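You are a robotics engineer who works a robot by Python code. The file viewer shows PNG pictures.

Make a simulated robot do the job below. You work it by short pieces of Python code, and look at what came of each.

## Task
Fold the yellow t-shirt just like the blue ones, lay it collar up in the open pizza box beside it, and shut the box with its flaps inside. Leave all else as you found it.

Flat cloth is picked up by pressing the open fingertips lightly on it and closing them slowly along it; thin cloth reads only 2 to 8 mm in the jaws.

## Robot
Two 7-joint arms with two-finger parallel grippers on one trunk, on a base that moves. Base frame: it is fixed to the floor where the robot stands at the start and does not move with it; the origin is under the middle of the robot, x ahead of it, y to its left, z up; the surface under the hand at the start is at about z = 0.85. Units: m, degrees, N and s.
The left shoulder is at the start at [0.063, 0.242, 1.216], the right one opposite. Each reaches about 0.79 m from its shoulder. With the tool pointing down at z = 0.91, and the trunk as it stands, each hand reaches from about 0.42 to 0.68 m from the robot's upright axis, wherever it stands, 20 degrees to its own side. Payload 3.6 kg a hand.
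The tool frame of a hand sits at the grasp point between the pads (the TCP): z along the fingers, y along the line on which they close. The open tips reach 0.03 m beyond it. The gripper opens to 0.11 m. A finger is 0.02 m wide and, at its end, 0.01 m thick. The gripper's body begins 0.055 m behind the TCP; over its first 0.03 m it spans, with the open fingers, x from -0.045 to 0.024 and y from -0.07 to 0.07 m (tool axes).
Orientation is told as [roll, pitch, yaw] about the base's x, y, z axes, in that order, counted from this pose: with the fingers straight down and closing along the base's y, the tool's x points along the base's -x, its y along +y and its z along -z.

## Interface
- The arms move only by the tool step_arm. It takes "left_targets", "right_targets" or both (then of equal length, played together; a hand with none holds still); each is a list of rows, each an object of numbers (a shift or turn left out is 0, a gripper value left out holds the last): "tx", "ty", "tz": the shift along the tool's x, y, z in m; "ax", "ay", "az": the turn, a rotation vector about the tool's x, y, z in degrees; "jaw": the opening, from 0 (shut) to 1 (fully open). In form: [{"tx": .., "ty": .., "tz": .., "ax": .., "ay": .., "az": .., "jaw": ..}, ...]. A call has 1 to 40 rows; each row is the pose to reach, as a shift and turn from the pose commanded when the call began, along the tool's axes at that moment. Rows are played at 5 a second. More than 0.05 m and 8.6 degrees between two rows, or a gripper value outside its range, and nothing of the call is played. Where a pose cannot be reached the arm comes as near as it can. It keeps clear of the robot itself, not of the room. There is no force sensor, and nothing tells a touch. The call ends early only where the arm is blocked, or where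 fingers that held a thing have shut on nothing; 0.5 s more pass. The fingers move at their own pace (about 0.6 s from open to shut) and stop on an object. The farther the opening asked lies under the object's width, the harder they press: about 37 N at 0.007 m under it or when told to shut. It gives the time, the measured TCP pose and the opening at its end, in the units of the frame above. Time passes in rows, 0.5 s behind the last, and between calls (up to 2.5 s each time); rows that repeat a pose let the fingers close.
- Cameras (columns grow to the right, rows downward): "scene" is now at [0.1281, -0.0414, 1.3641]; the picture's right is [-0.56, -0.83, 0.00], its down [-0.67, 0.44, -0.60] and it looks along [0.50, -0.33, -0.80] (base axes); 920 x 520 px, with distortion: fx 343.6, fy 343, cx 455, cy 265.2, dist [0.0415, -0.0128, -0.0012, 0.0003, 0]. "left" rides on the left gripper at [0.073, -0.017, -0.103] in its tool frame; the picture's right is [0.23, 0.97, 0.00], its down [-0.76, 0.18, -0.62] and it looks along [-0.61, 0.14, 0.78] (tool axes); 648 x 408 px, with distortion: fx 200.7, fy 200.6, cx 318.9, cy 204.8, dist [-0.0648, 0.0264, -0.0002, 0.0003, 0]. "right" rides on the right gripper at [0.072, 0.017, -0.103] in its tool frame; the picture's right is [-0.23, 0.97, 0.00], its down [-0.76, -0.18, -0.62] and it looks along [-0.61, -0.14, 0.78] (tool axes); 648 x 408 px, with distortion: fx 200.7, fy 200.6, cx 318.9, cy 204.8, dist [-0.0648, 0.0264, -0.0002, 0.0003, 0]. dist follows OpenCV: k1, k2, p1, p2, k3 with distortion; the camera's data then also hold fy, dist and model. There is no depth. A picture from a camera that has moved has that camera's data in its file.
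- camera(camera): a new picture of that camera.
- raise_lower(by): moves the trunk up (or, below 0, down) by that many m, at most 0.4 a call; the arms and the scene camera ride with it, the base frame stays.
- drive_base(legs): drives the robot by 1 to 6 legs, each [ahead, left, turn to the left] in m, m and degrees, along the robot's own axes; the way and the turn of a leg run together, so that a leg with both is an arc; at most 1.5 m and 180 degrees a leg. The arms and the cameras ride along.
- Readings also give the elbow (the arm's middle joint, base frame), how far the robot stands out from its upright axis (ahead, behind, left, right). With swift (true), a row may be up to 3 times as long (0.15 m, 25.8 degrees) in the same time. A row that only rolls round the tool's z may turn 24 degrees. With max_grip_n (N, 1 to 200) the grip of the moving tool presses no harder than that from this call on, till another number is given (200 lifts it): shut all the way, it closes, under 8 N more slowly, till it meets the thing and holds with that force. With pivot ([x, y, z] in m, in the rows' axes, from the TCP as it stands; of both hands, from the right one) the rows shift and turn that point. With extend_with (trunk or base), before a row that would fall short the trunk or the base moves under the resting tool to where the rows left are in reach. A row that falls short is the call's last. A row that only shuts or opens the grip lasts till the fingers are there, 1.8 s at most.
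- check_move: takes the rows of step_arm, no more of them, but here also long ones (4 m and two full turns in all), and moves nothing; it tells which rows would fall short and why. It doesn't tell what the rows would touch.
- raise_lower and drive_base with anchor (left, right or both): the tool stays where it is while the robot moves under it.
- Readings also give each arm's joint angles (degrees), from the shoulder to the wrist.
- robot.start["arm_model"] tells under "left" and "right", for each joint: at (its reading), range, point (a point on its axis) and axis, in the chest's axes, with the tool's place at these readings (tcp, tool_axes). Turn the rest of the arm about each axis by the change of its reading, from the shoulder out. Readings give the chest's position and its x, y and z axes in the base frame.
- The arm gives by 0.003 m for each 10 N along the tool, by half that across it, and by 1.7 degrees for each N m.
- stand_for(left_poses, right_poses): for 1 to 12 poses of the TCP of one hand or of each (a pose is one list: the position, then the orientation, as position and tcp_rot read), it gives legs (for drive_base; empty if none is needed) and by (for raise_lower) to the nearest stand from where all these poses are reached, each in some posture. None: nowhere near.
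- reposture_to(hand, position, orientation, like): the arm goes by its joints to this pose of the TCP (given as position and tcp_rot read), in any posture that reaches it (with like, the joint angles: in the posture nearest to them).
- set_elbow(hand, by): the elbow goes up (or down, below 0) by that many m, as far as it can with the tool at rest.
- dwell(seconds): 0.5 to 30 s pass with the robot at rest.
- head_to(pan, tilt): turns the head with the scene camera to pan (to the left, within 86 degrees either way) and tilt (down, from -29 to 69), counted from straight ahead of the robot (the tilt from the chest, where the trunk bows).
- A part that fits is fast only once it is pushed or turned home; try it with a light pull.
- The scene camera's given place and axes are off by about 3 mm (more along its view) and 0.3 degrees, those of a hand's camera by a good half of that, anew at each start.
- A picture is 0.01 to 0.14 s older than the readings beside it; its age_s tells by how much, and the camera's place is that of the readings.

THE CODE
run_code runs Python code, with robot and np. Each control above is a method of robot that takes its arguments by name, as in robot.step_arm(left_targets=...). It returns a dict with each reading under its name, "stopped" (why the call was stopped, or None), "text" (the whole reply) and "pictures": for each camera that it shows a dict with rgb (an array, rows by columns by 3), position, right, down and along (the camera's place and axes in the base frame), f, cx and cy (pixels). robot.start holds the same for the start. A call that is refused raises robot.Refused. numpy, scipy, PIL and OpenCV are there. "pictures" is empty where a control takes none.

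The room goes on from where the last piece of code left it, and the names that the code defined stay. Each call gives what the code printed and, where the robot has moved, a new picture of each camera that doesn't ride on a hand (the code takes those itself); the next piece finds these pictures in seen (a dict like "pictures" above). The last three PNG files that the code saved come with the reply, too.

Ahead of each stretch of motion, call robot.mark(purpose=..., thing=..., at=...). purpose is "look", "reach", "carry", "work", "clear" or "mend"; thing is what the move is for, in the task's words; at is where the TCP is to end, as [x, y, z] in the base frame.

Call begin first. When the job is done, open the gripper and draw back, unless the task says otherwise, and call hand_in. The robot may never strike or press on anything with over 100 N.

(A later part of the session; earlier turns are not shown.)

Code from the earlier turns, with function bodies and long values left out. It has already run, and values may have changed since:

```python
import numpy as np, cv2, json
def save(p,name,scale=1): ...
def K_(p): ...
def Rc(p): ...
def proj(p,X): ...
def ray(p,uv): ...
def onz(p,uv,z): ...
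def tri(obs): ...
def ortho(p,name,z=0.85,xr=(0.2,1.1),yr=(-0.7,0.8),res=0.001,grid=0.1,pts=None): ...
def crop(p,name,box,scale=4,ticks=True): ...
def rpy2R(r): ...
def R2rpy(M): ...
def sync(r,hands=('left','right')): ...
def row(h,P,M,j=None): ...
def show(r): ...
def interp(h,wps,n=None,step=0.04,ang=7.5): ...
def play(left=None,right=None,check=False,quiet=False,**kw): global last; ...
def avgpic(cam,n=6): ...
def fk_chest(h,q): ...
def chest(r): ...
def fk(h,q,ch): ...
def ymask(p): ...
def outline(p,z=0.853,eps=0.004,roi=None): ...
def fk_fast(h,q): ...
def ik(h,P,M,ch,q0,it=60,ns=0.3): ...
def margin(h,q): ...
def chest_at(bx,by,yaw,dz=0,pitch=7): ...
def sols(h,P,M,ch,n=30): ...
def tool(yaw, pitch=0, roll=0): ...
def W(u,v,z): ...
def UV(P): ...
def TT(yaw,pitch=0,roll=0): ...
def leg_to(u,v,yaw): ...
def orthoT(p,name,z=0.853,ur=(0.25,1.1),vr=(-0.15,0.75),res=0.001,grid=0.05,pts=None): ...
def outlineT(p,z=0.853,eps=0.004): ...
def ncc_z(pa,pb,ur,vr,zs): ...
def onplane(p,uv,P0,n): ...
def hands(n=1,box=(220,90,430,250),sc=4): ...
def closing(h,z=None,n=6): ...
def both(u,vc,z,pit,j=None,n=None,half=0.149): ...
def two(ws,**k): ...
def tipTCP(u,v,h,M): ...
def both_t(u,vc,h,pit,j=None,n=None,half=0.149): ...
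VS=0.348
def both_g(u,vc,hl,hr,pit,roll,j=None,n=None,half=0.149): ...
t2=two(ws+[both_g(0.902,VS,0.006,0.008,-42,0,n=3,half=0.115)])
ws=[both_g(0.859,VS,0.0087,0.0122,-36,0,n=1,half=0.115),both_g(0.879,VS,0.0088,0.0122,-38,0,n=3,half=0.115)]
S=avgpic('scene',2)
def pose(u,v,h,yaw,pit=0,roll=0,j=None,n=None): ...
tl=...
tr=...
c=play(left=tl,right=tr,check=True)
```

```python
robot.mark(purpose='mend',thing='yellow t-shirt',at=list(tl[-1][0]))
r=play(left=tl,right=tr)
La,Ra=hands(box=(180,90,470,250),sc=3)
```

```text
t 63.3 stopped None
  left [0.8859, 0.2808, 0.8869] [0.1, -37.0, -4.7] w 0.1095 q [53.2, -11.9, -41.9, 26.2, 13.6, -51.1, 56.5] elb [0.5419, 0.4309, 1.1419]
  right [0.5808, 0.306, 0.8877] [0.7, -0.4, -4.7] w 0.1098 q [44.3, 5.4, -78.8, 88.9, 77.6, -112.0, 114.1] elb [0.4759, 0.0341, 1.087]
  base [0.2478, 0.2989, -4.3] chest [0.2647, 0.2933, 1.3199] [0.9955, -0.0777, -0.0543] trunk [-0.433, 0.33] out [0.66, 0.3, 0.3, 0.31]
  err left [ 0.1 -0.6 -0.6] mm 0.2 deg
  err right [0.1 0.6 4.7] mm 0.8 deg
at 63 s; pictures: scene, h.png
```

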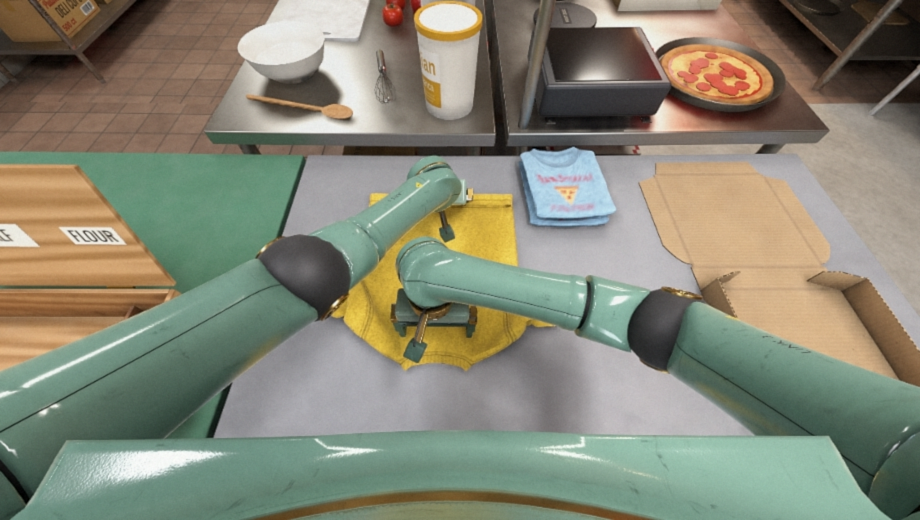

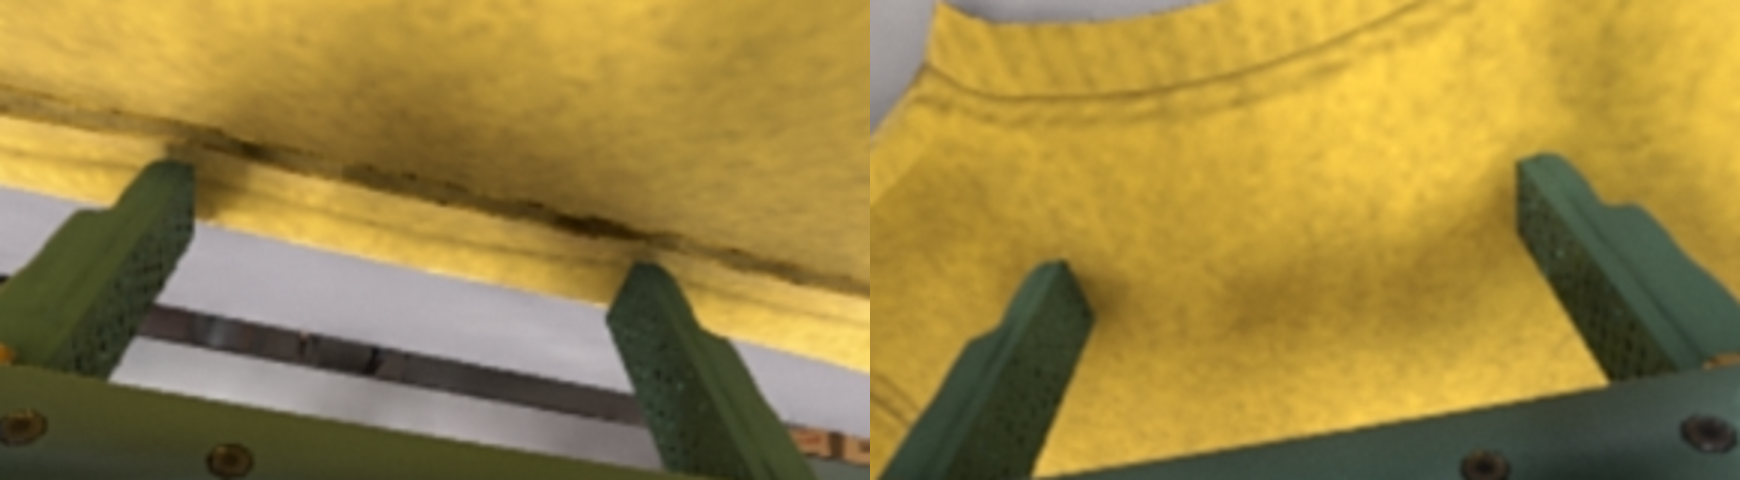

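```python
tl=interp('left',[pose(0.879,VS+0.002,0.0092,0,-37,n=1)])
tr=interp('right',[pose(0.555,VS+0.002,0.001,0,0,n=1),pose(0.53,VS+0.002,0.001,0,0,n=3)])
robot.mark(purpose='mend',thing='yellow t-shirt',at=list(tr[-1][0]))
r=play(left=tl,right=tr)
La,Ra=hands(box=(180,90,470,250),sc=3)
S=avgpic('scene',2); orthoT(S,'o.png',z=0.856,ur=(0.35,0.95),vr=(0.05,0.65),res=0.0006)
```

```text
t 64.4 stopped None
  left [0.8861, 0.2808, 0.8856] [0.1, -36.9, -4.7] w 0.1095 q [53.3, -12.1, -41.9, 25.8, 13.5, -50.8, 56.4] elb [0.542, 0.4298, 1.143]
  right [0.5569, 0.3082, 0.8877] [0.7, -0.6, -4.8] w 0.1098 q [42.8, 6.3, -80.6, 93.5, 77.3, -114.0, 119.0] elb [0.469, 0.0302, 1.081]
  base [0.2478, 0.299, -4.3] chest [0.2655, 0.2936, 1.3198] [0.9955, -0.0776, -0.055] trunk [-0.433, 0.33] out [0.66, 0.3, 0.31, 0.31]
  err left [ 0.3 -0.6 -0.6] mm 0.2 deg
  err right [1.1 0.9 3.7] mm 1.0 deg
at 64 s; pictures: scene, h.png, o.png
```

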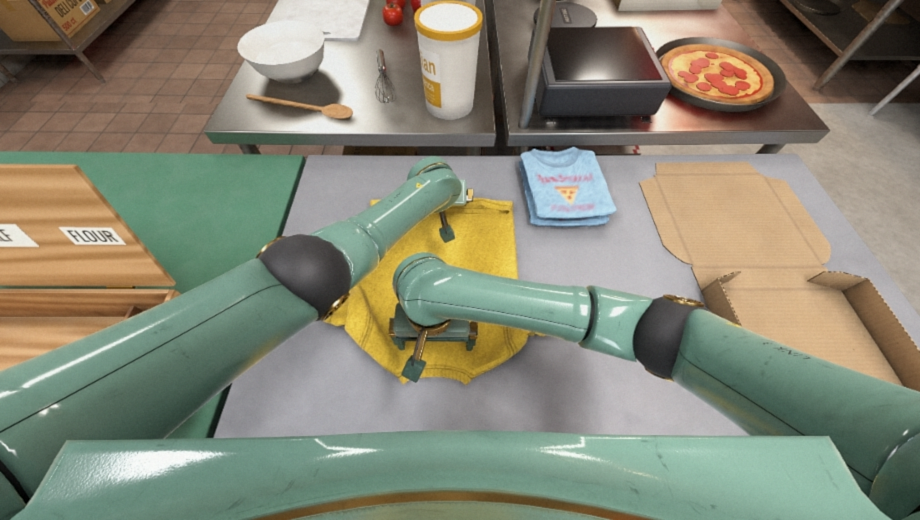

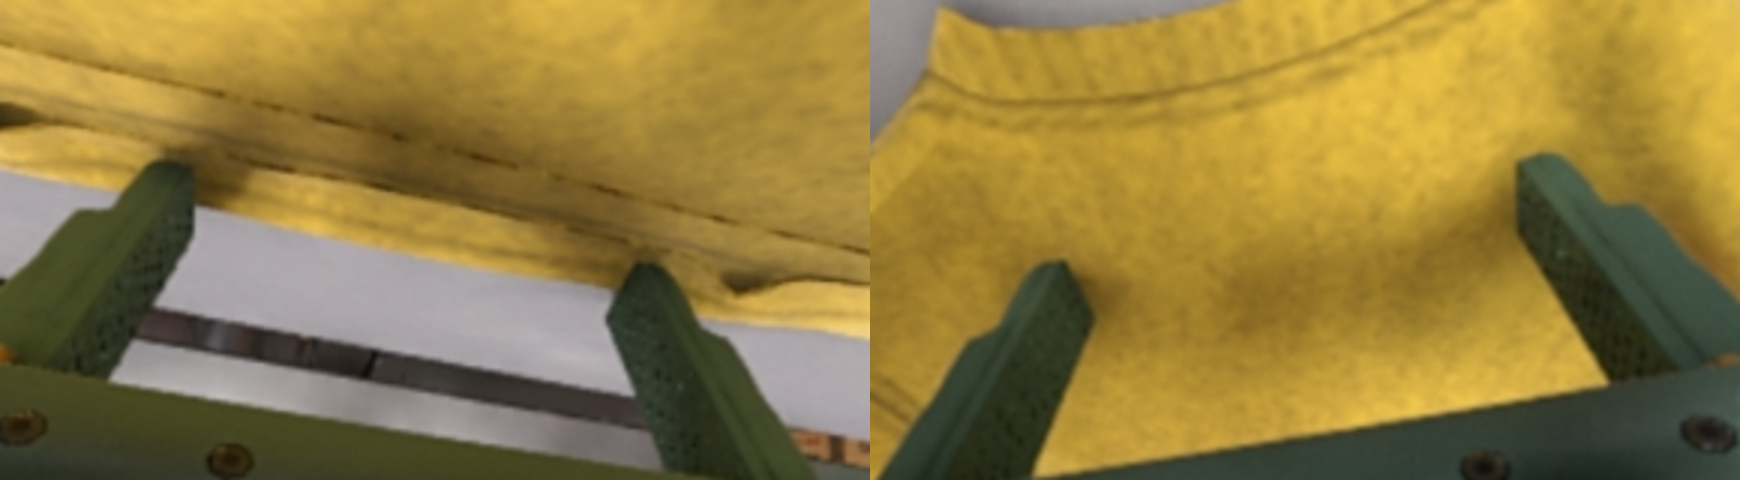

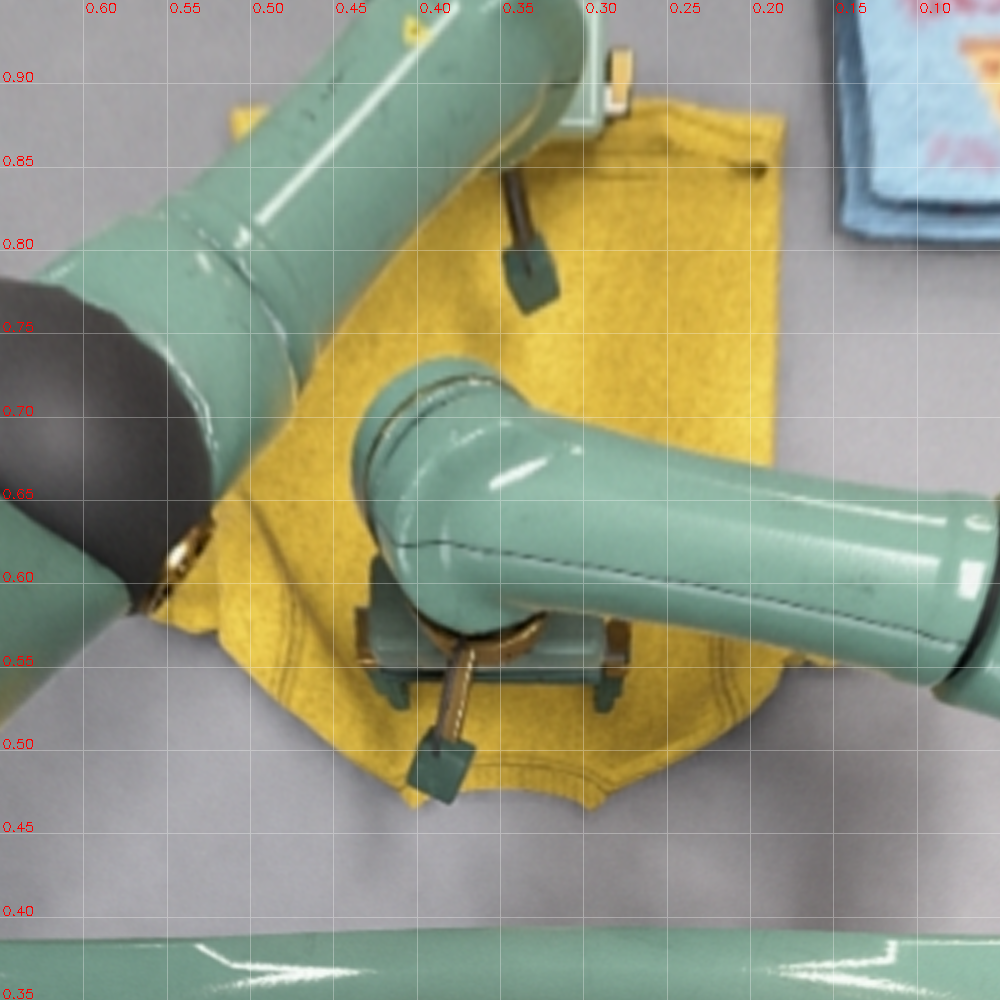

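```python
def hp(pts,box=(180,90),sc=3): return np.array(pts)/sc+np.array(box)-0.5
for z in (0.855,0.858):
    print(z,'lower edge',UV(onz(La,hp([(10,47),(220,93),(400,138),(610,189),(860,248)]),z)).round(4).tolist())
    print(z,'upper edge',UV(onz(La,hp([(70,120),(240,158),(380,188),(600,238)]),z)).round(4).tolist())
    print(z,'tips',UV(onz(La,hp([(175,160),(648,262)]),z)).round(4).tolist())
save(La,'l.png',2)
```

```text
0.855 lower edge [[0.8427, 0.2661, 0.855], [0.843, 0.3039, 0.855], [0.8448, 0.3387, 0.855], [0.8455, 0.3835, 0.855], [0.8448, 0.4448, 0.855]]
0.855 upper edge [[0.864, 0.2691, 0.855], [0.8654, 0.3055, 0.855], [0.8657, 0.3372, 0.855], [0.8666, 0.3918, 0.855]]
0.855 tips [[0.8724, 0.2898, 0.855], [0.8734, 0.4087, 0.855]]
0.858 lower edge [[0.8383, 0.269, 0.858], [0.8386, 0.3052, 0.858], [0.8403, 0.3384, 0.858], [0.841, 0.3813, 0.858], [0.8403, 0.44, 0.858]]
0.858 upper edge [[0.8587, 0.2719, 0.858], [0.8601, 0.3066, 0.858], [0.8603, 0.337, 0.858], [0.8612, 0.3893, 0.858]]
0.858 tips [[0.8667, 0.2917, 0.858], [0.8677, 0.4054, 0.858]]
at 64 s; pictures: l.png
```

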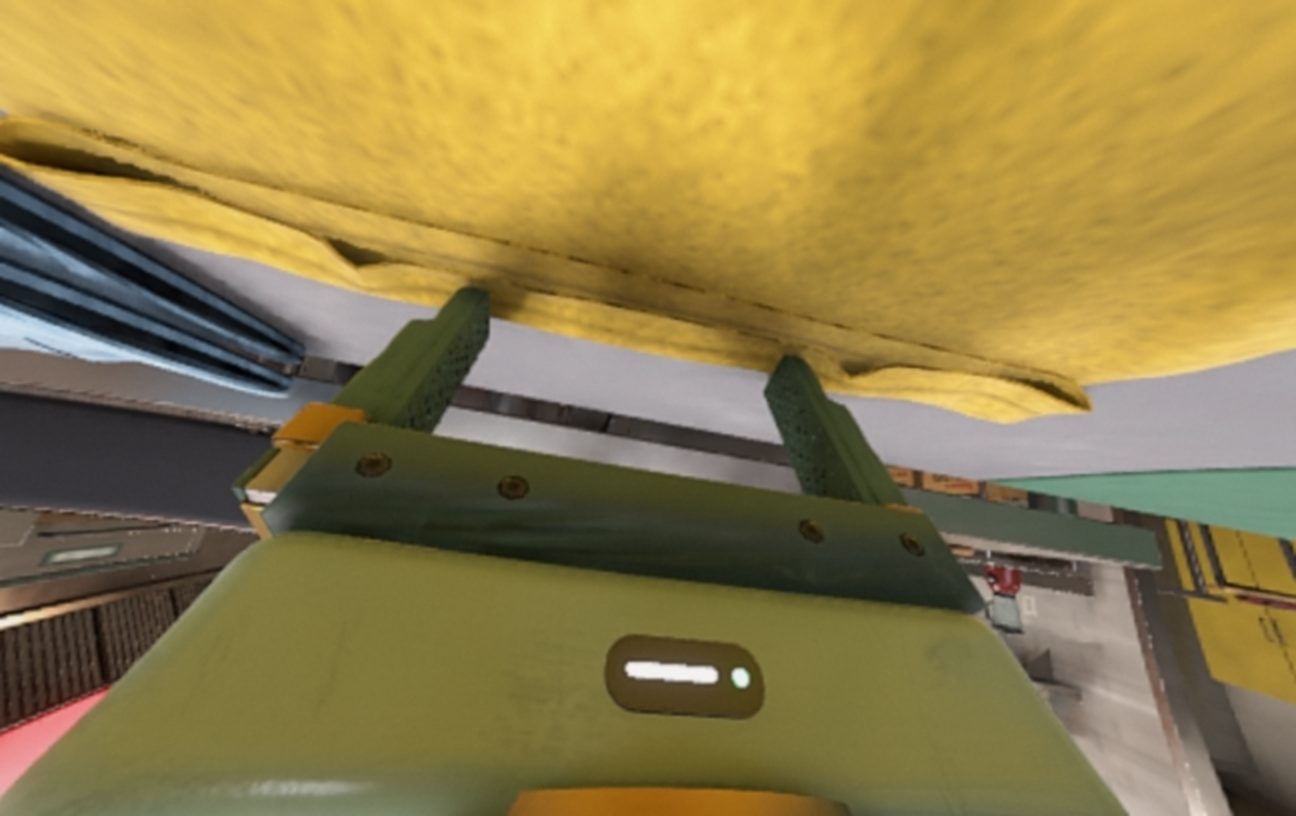

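```python
tl=interp('left',[pose(0.876,VS+0.002,0.017,0,-37,n=1),pose(0.858,VS+0.002,0.017,0,-37,n=1),pose(0.857,VS+0.002,0.0078,0,-37,n=1),pose(0.857,VS+0.002,0.0076,0,-37,n=1)])
tr=interp('right',[pose(0.53,VS+0.002,0.001,0,0,n=4),pose(0.50,VS+0.002,0.001,0,0,n=3)])
robot.mark(purpose='mend',thing='yellow t-shirt',at=list(tr[-1][0]))
r=play(left=tl,right=tr)
La=avgpic('left',2); save(La,'l.png',2)
S=avgpic('scene',2); orthoT(S,'o.png',z=0.856,ur=(0.35,0.95),vr=(0.05,0.65),res=0.0006)
```

```text
t 66.2 stopped None
  left [0.8644, 0.2825, 0.8836] [0.3, -37.0, -4.8] w 0.1095 q [46.4, -7.1, -44.0, 42.2, 15.2, -60.4, 61.1] elb [0.524, 0.457, 1.1092]
  right [0.5271, 0.3105, 0.8876] [0.7, -0.5, -5.0] w 0.1098 q [41.1, 7.1, -82.8, 98.3, 77.0, -116.2, 124.4] elb [0.4599, 0.0259, 1.0741]
  base [0.2478, 0.299, -4.3] chest [0.2656, 0.2934, 1.3195] [0.9955, -0.0776, -0.0552] trunk [-0.433, 0.33] out [0.64, 0.3, 0.3, 0.31]
  err left [ 0.6 -0.6 -1. ] mm 0.3 deg
  err right [1.2 0.8 3.6] mm 1.0 deg
at 66 s; pictures: scene, l.png, o.png
```

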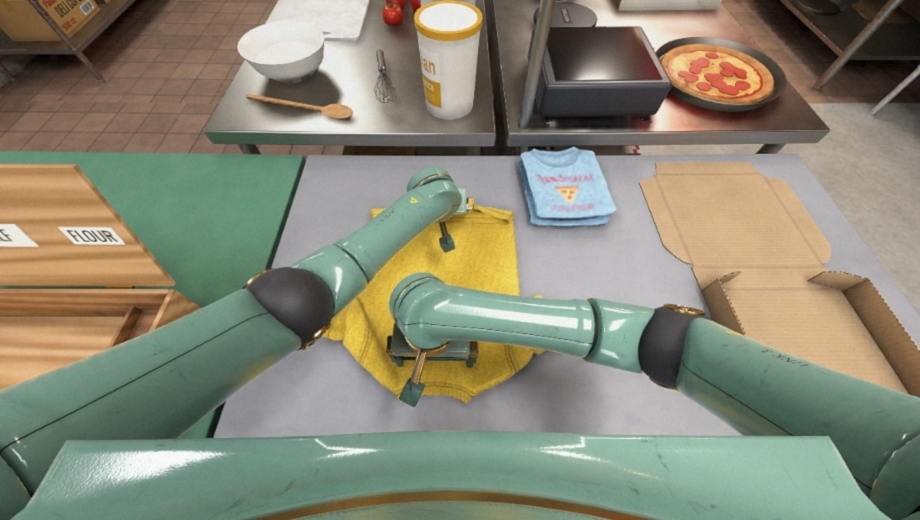

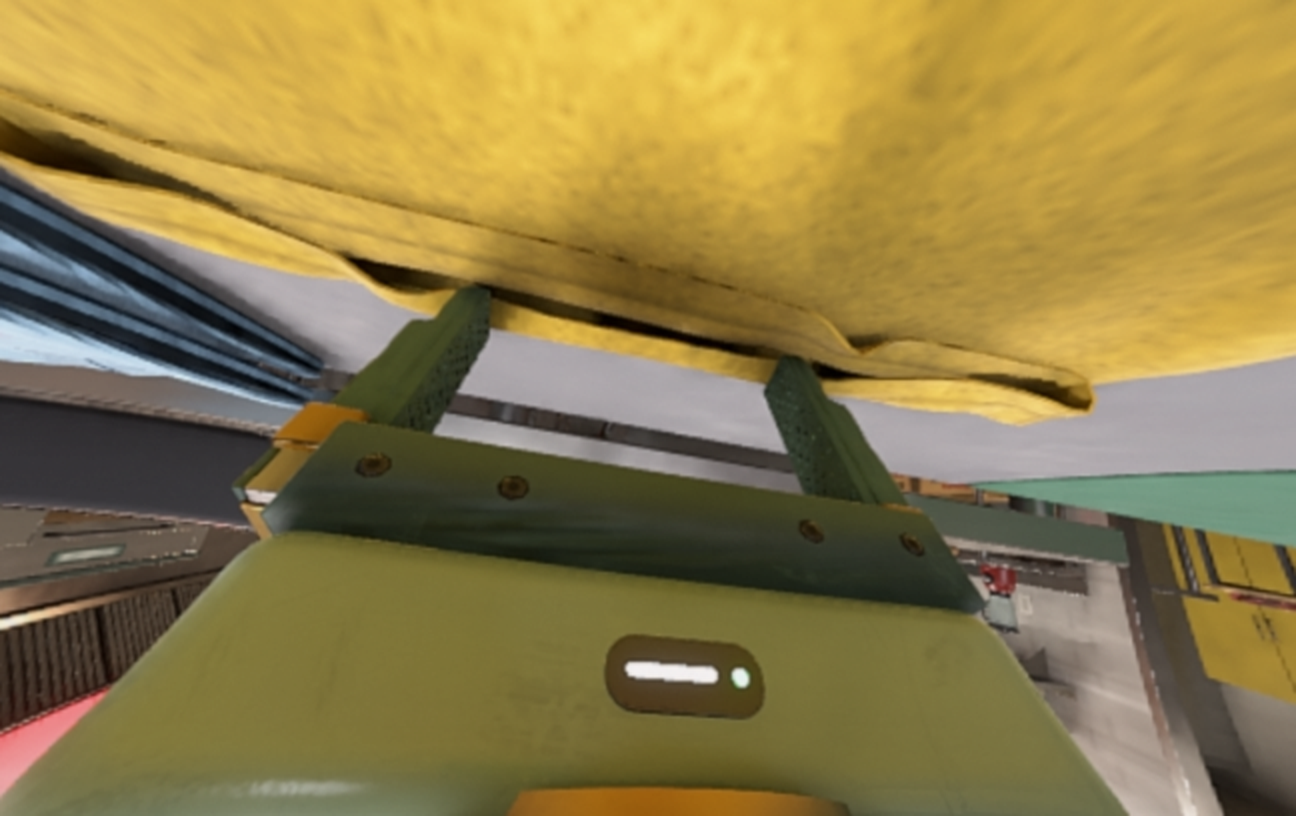

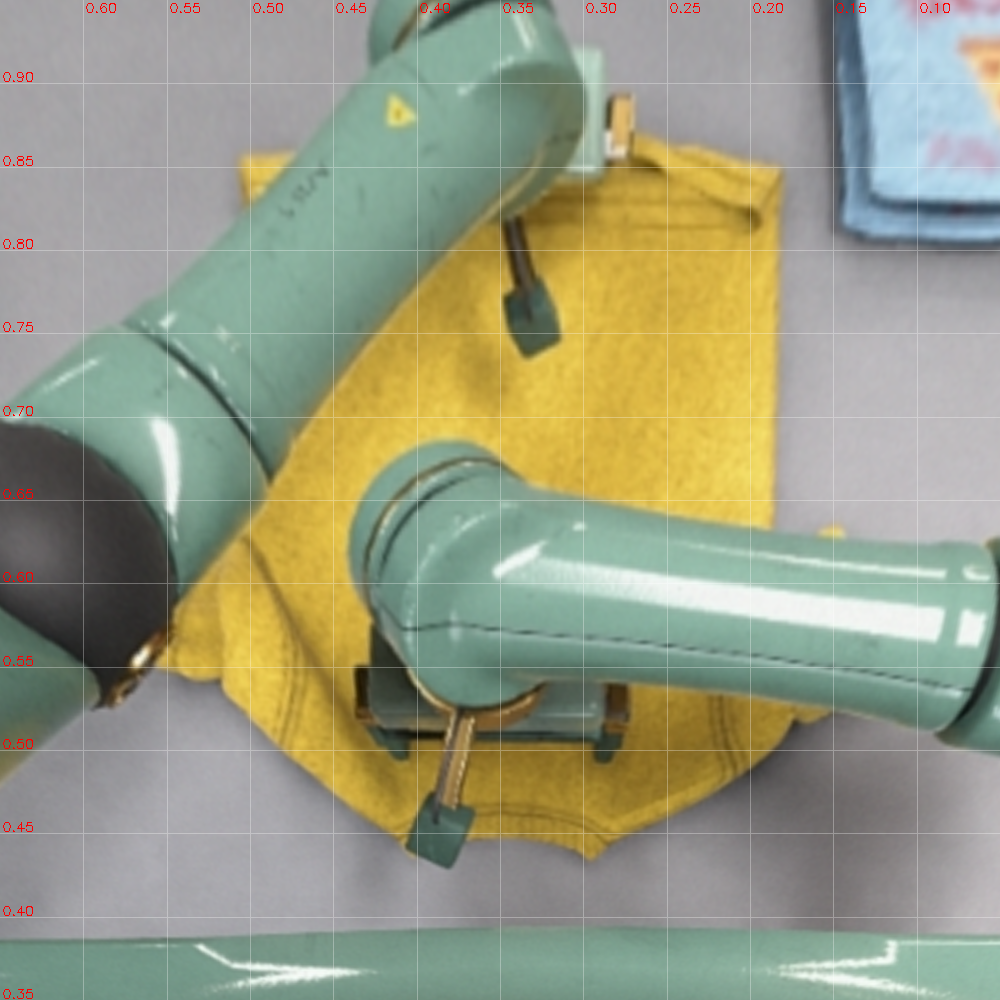

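```python
e=UV(onz(La,np.array([(300,186),(440,219),(640,268),(800,310)])/2-0.5,0.854)); print(e.round(4))
tips=UV(onz(La,np.array([(478,287),(792,355)])/2-0.5,0.854)); print(tips.round(4))
un=0.857-(tips[:,0].mean()-e[:,0].mean())+0.007; print(un)
tl=interp('left',[pose(0.851,VS+0.002,0.017,0,-37,n=1),pose(un+0.001,VS+0.002,0.017,0,-37,n=1),pose(un,VS+0.002,0.0045,0,-37,n=2)])
robot.mark(purpose='mend',thing='yellow t-shirt',at=list(tl[-1][0]))
r=play(left=tl)
La=avgpic('left',2); save(La,'l.png',2)
```

```text
[[0.8146 0.2531 0.854 ]
 [0.8156 0.2874 0.854 ]
 [0.8179 0.342  0.854 ]
 [0.8201 0.3931 0.854 ]]
[[0.8485 0.2909 0.854 ]
 [0.8501 0.4081 0.854 ]]
0.8318110796717529
t 67.5 stopped None
  left [0.839, 0.285, 0.8835] [0.4, -37.3, -4.9] w 0.1095 q [40.2, -4.4, -43.3, 54.0, 14.2, -67.0, 63.6] elb [0.503, 0.4738, 1.0842]
  right [0.5265, 0.3108, 0.8877] [0.7, -0.4, -4.9] w 0.1098 q [41.1, 7.0, -82.8, 98.2, 77.0, -116.2, 124.3] elb [0.4599, 0.0259, 1.0741]
  base [0.2478, 0.299, -4.3] chest [0.265, 0.2936, 1.3196] [0.9955, -0.0776, -0.0547] trunk [-0.433, 0.33] out [0.62, 0.3, 0.3, 0.31]
  err left [ 0.3 -0.1  2. ] mm 0.5 deg
at 68 s; pictures: scene, l.png
```

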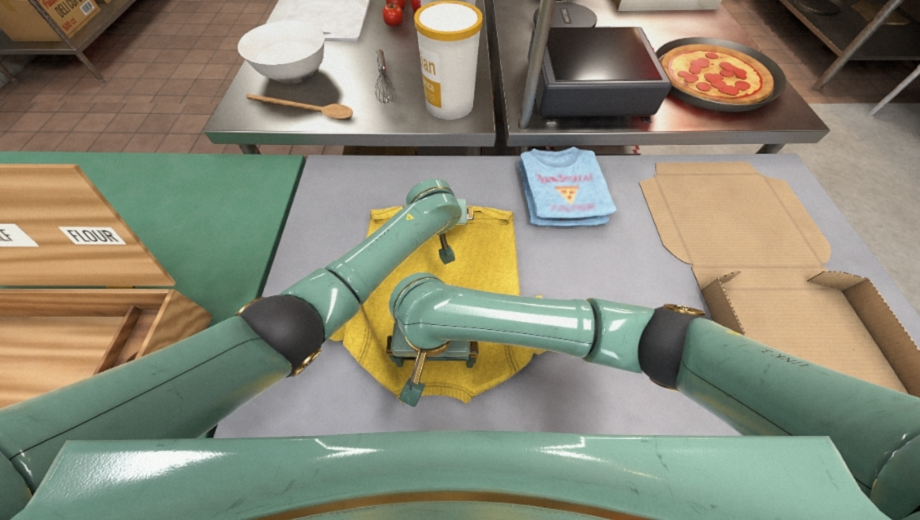

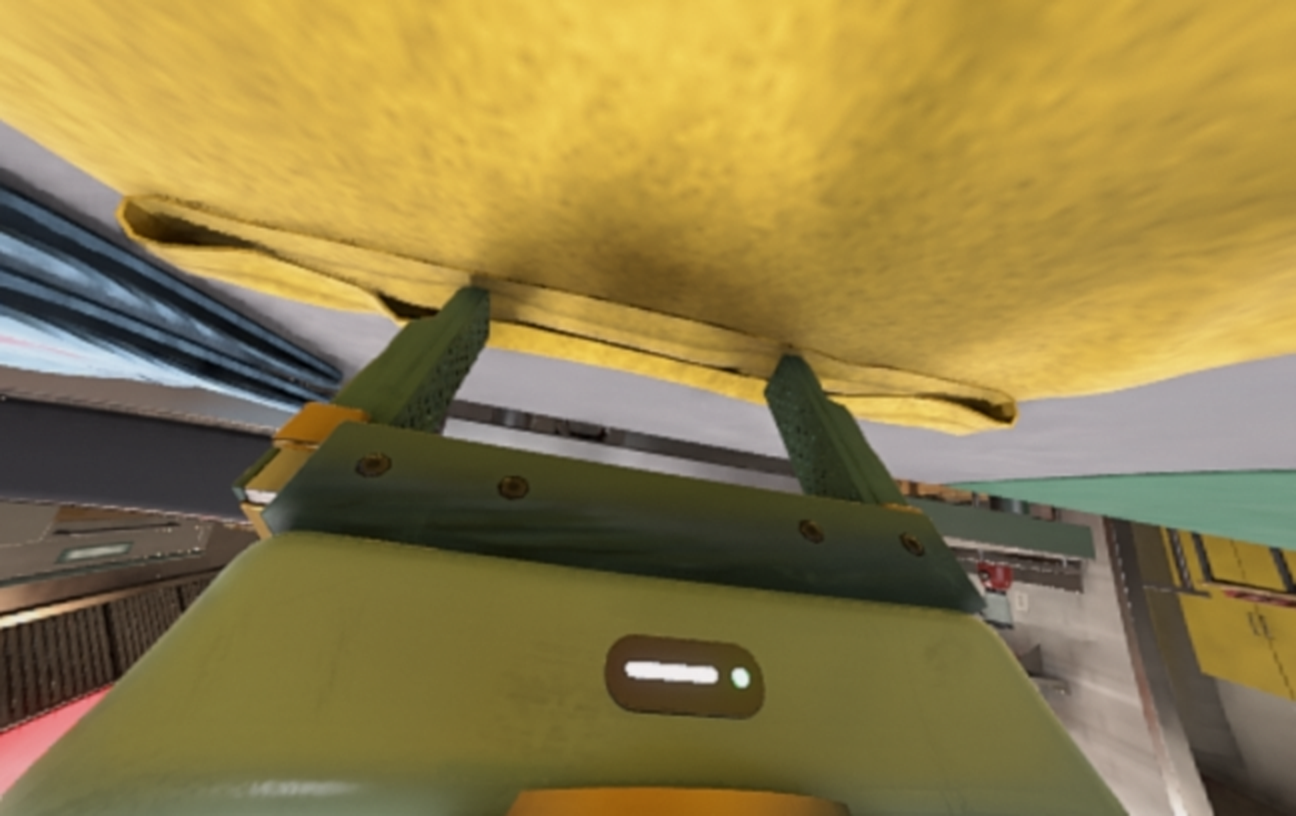

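```python
tl=interp('left',[pose(un,VS+0.002,0.0064,0,-37,n=1)])
tr=interp('right',[pose(0.499,VS+0.002,0.0005,0,0,n=1),pose(0.47,VS+0.002,0.0005,0,0,n=3)])
robot.mark(purpose='mend',thing='yellow t-shirt',at=list(tr[-1][0]))
r=play(left=tl,right=tr)
La=avgpic('left',2); save(La,'l.png',2)
S=avgpic('scene',2); orthoT(S,'o.png',z=0.856,ur=(0.35,0.95),vr=(0.05,0.65),res=0.0006)
```

```text
t 68.7 stopped None
  left [0.8388, 0.2848, 0.8839] [0.3, -37.1, -4.7] w 0.1095 q [40.1, -4.4, -43.2, 54.3, 14.4, -67.3, 63.6] elb [0.503, 0.4738, 1.0842]
  right [0.4988, 0.313, 0.8876] [0.8, -0.7, -5.0] w 0.1098 q [39.3, 7.4, -85.1, 102.3, 76.1, -118.2, 129.4] elb [0.4519, 0.0249, 1.0668]
  base [0.2478, 0.299, -4.3] chest [0.2653, 0.2935, 1.3195] [0.9955, -0.0776, -0.055] trunk [-0.433, 0.33] out [0.62, 0.3, 0.3, 0.31]
  err left [ 0.1 -0.3  0.5] mm 0.3 deg
  err right [2.8 1.  4.1] mm 1.2 deg
at 69 s; pictures: scene, l.png, o.png
```

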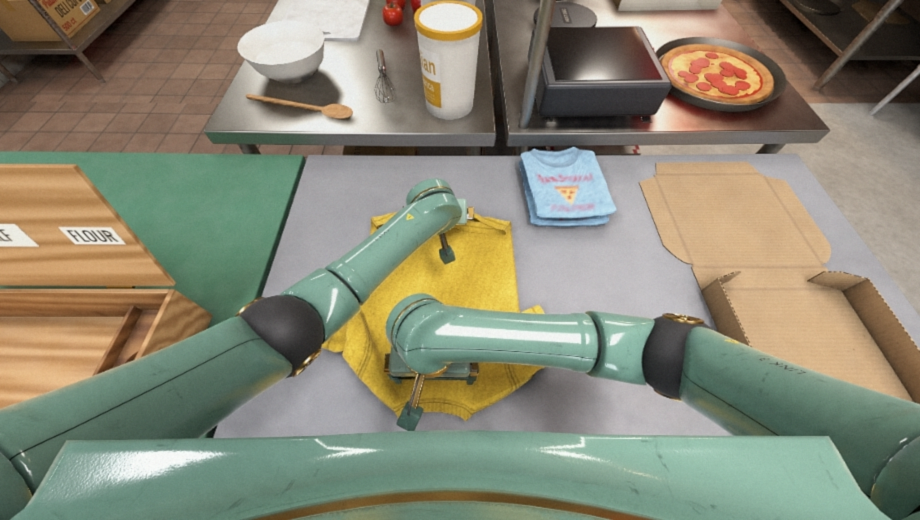

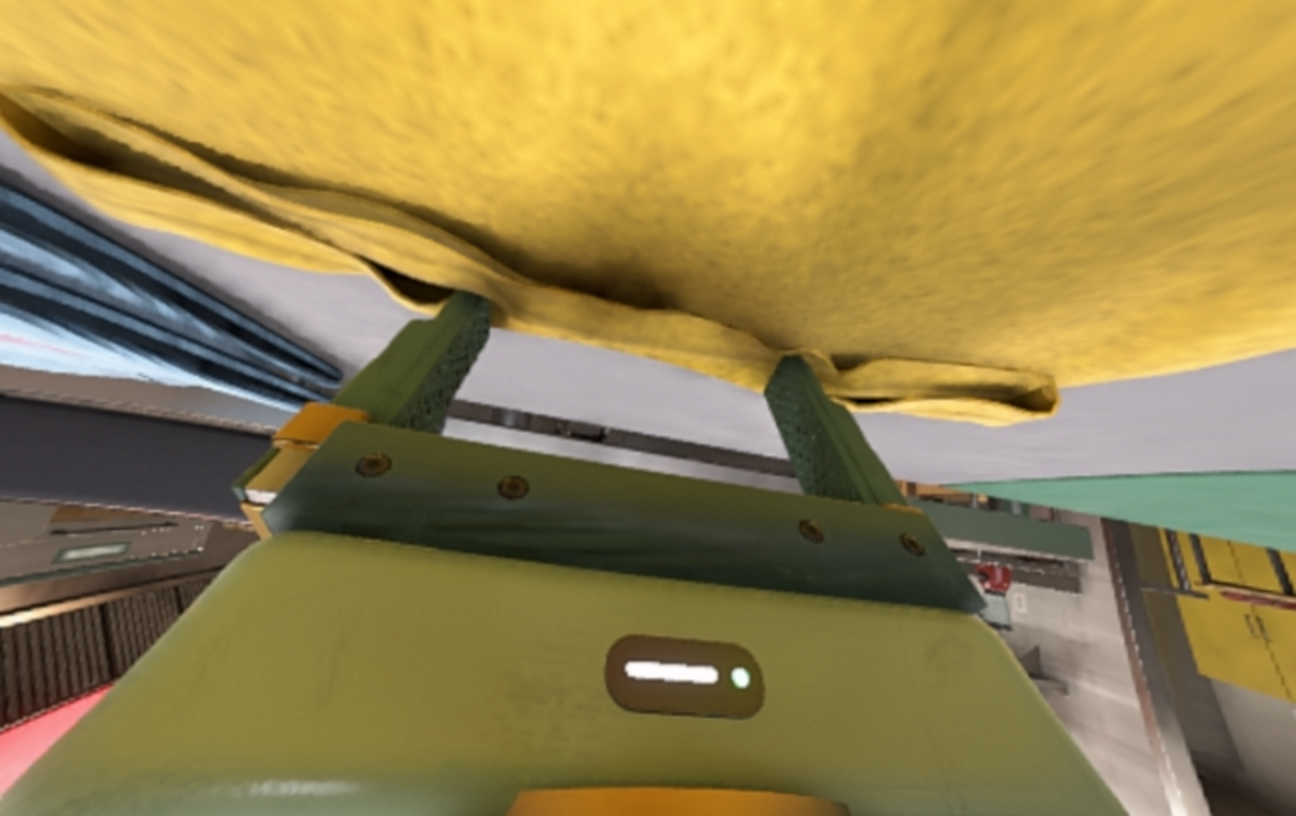

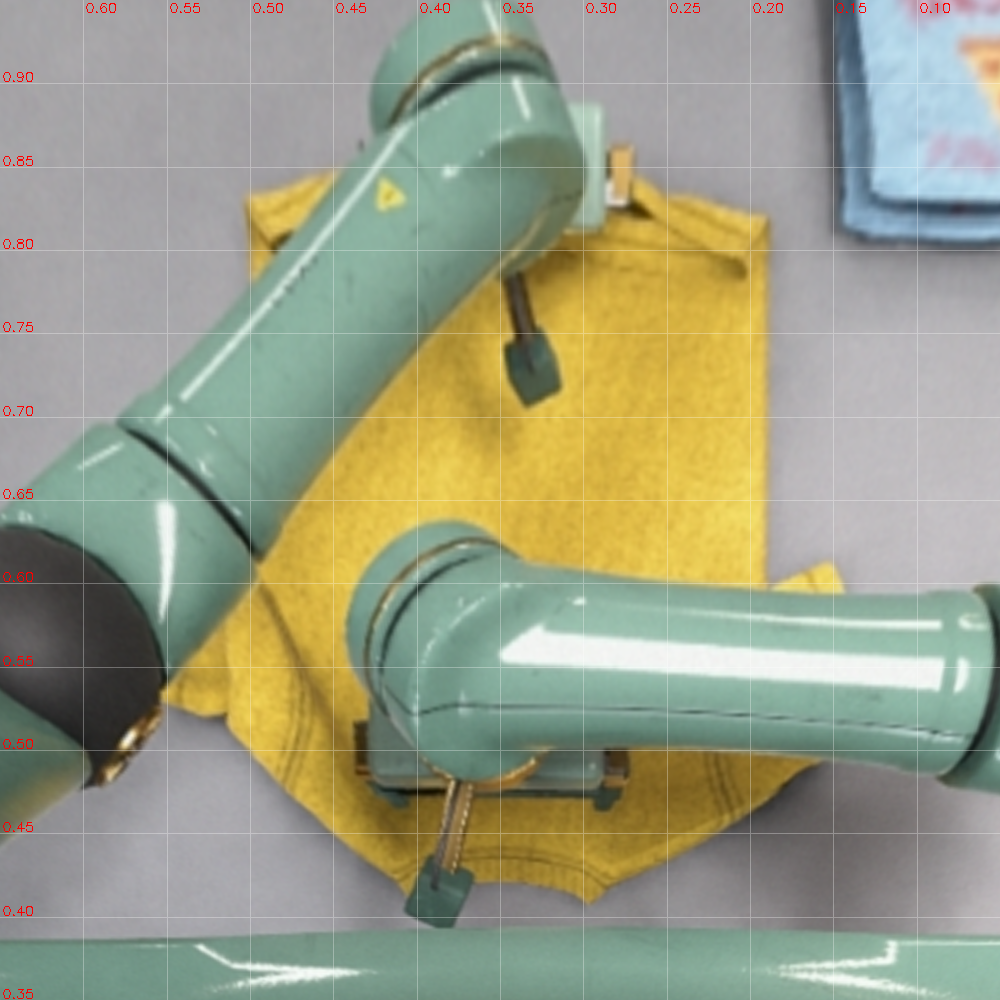

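```python
tl=interp('left',[pose(un,VS+0.002,0.0062,0,-37,n=1),pose(un+0.012,VS+0.002,0.0060,0,-37,n=2)])
tr=interp('right',[pose(0.452,VS+0.002,0.0005,0,0,n=3)])
robot.mark(purpose='mend',thing='yellow t-shirt',at=list(tr[-1][0]))
c=play(left=tl,right=tr,check=True)
if 'every' in c['text']:
    r=play(left=tl,right=tr)
    La=avgpic('left',2); save(La,'l.png',2)
    S=avgpic('scene',2); orthoT(S,'o.png',z=0.856,ur=(0.35,0.95),vr=(0.05,0.65),res=0.0006)
```

```text
every row is in reach
t 70.2 stopped None
  left [0.8507, 0.2839, 0.8823] [0.2, -37.1, -4.6] w 0.1095 q [42.8, -5.7, -43.2, 48.7, 14.4, -63.9, 62.4] elb [0.513, 0.466, 1.0941]
  right [0.4803, 0.3146, 0.8876] [0.8, -0.5, -5.0] w 0.1098 q [38.1, 7.6, -86.7, 104.6, 75.8, -119.5, 132.5] elb [0.4462, 0.025, 1.0631]
  base [0.2477, 0.299, -4.3] chest [0.2653, 0.2935, 1.3195] [0.9955, -0.0776, -0.055] trunk [-0.433, 0.33] out [0.63, 0.3, 0.3, 0.31]
  err left [ 0.  -0.2 -0.7] mm 0.2 deg
  err right [2.2 1.1 4.1] mm 1.1 deg
at 70 s; pictures: scene, l.png, o.png
```

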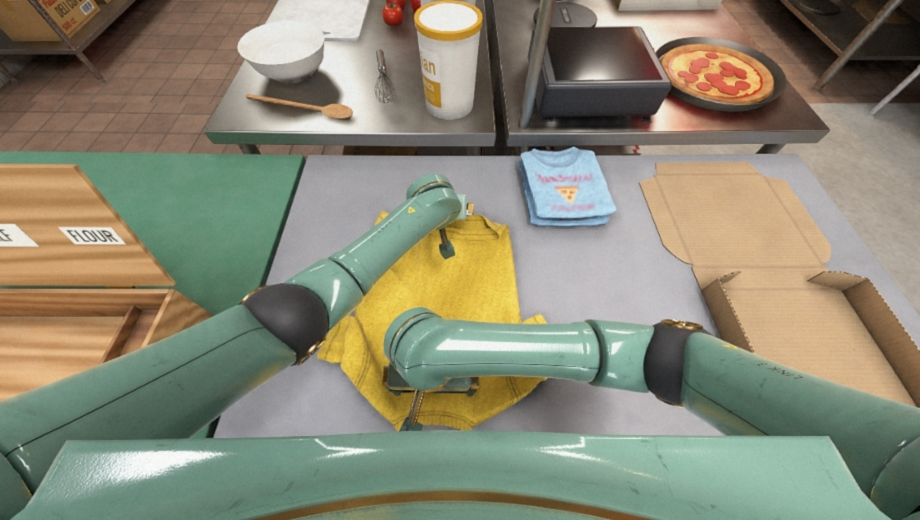

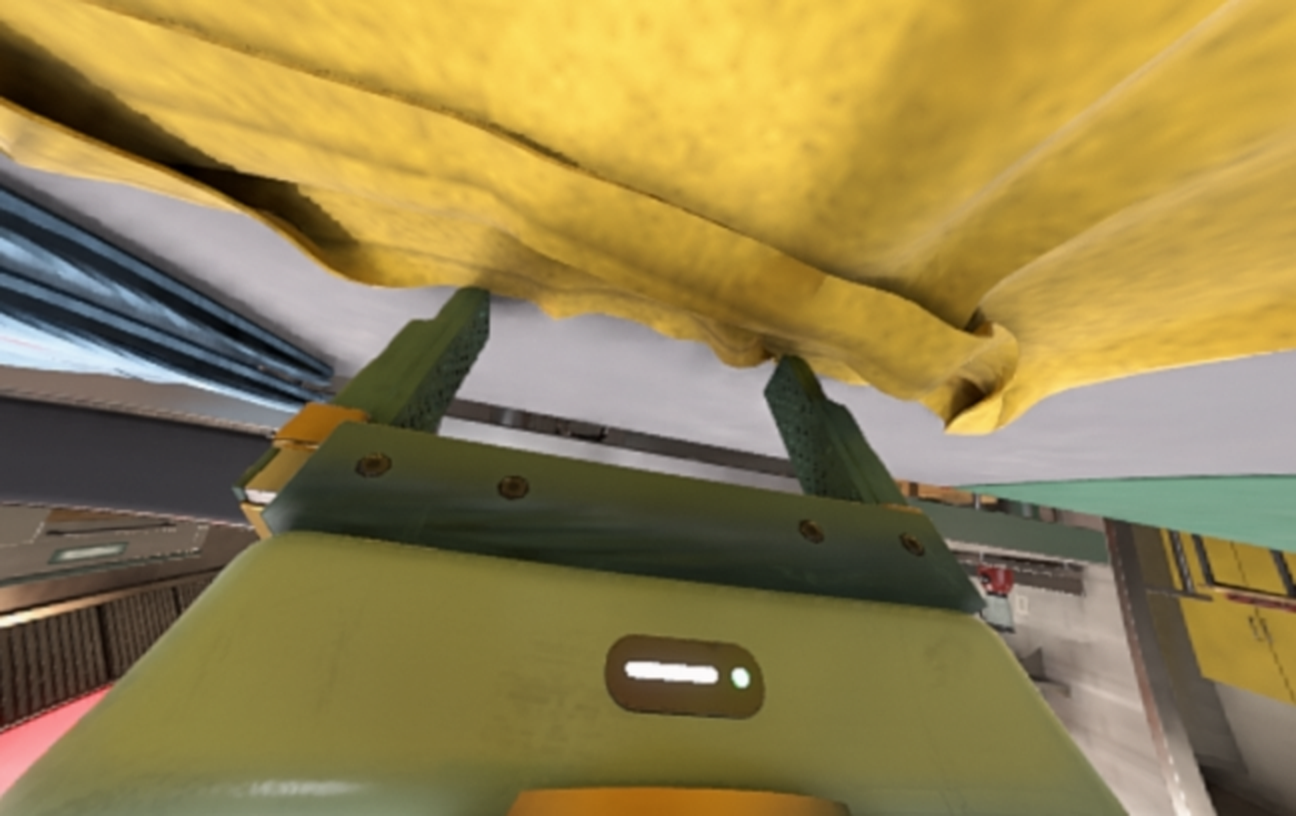

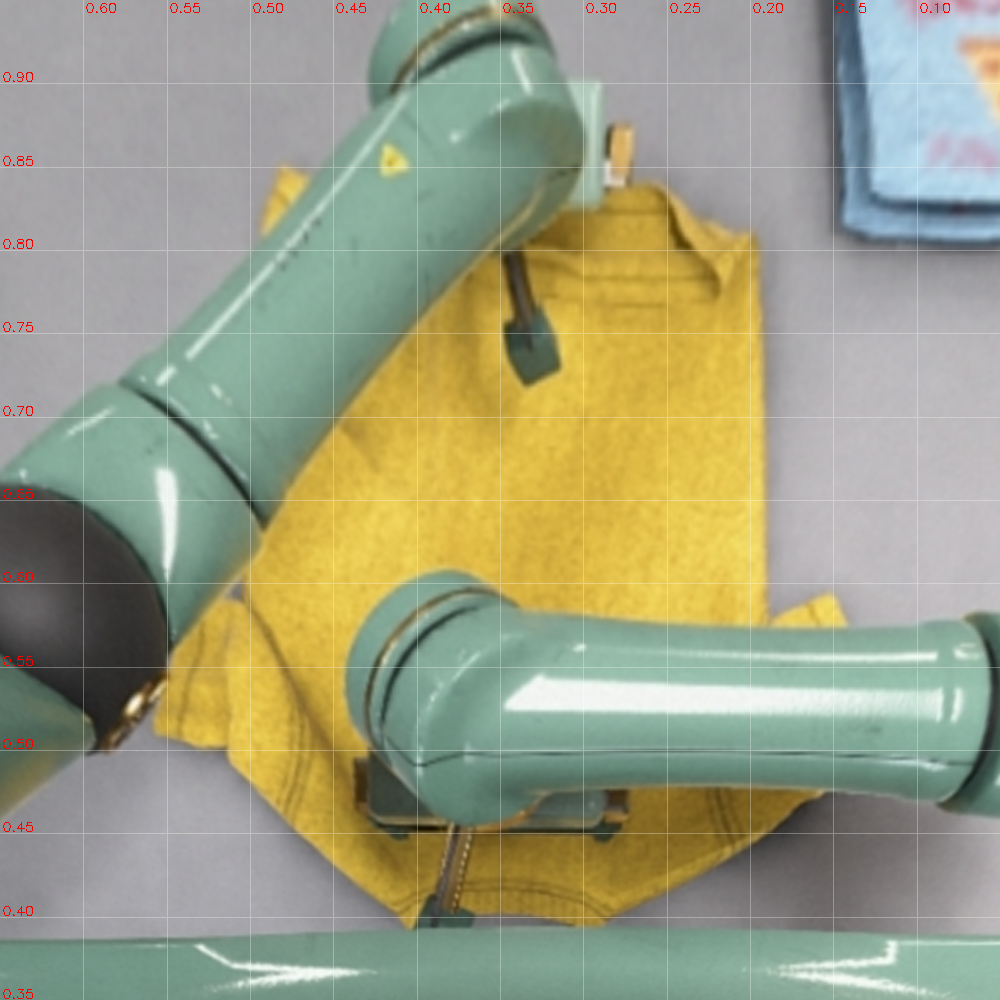

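```python
tl=interp('left',[pose(0.843,VS+0.002,0.035,0,-37,n=1),pose(0.66,VS+0.17,0.10,0,-15,j=0.6,n=6),pose(0.52,VS+0.21,0.09,0,0,j=0.3,n=4)])
tr=interp('right',[pose(0.452,VS+0.002,0.03,0,0,n=1),pose(0.50,VS-0.21,0.09,0,0,j=0.3,n=7)])
robot.mark(purpose='clear',thing='yellow t-shirt',at=list(tl[-1][0]))
c=play(left=tl,right=tr,check=True)
if 'every' in c['text']:
    r=play(left=tl,right=tr)
    S=avgpic('scene',4); orthoT(S,'o.png',z=0.856,ur=(0.35,0.95),vr=(0.05,0.65),res=0.0006)
    crop(S,'c.png',(350,195,530,290),8)
```

```text
every row is in reach
t 74.6 stopped None
  left [0.5628, 0.515, 0.972] [0.2, -0.2, -4.6] w 0.033 q [17.2, 48.0, -36.7, 131.0, 96.1, -131.7, 102.5] elb [0.3972, 0.7469, 1.1101]
  right [0.5096, 0.0982, 0.9716] [0.2, -0.1, -4.5] w 0.0327 q [43.2, 47.6, -71.8, 133.2, 92.3, -118.2, 117.9] elb [0.405, -0.172, 1.1477]
  base [0.2478, 0.299, -4.3] chest [0.2656, 0.2935, 1.3202] [0.9955, -0.0776, -0.0551] trunk [-0.433, 0.33] out [0.35, 0.3, 0.53, 0.52]
  err left [ 0.6 -0.5 -1. ] mm 0.3 deg
  err right [ 0.3 -0.1 -1.4] mm 0.2 deg
at 75 s; pictures: scene, o.png, c.png
```

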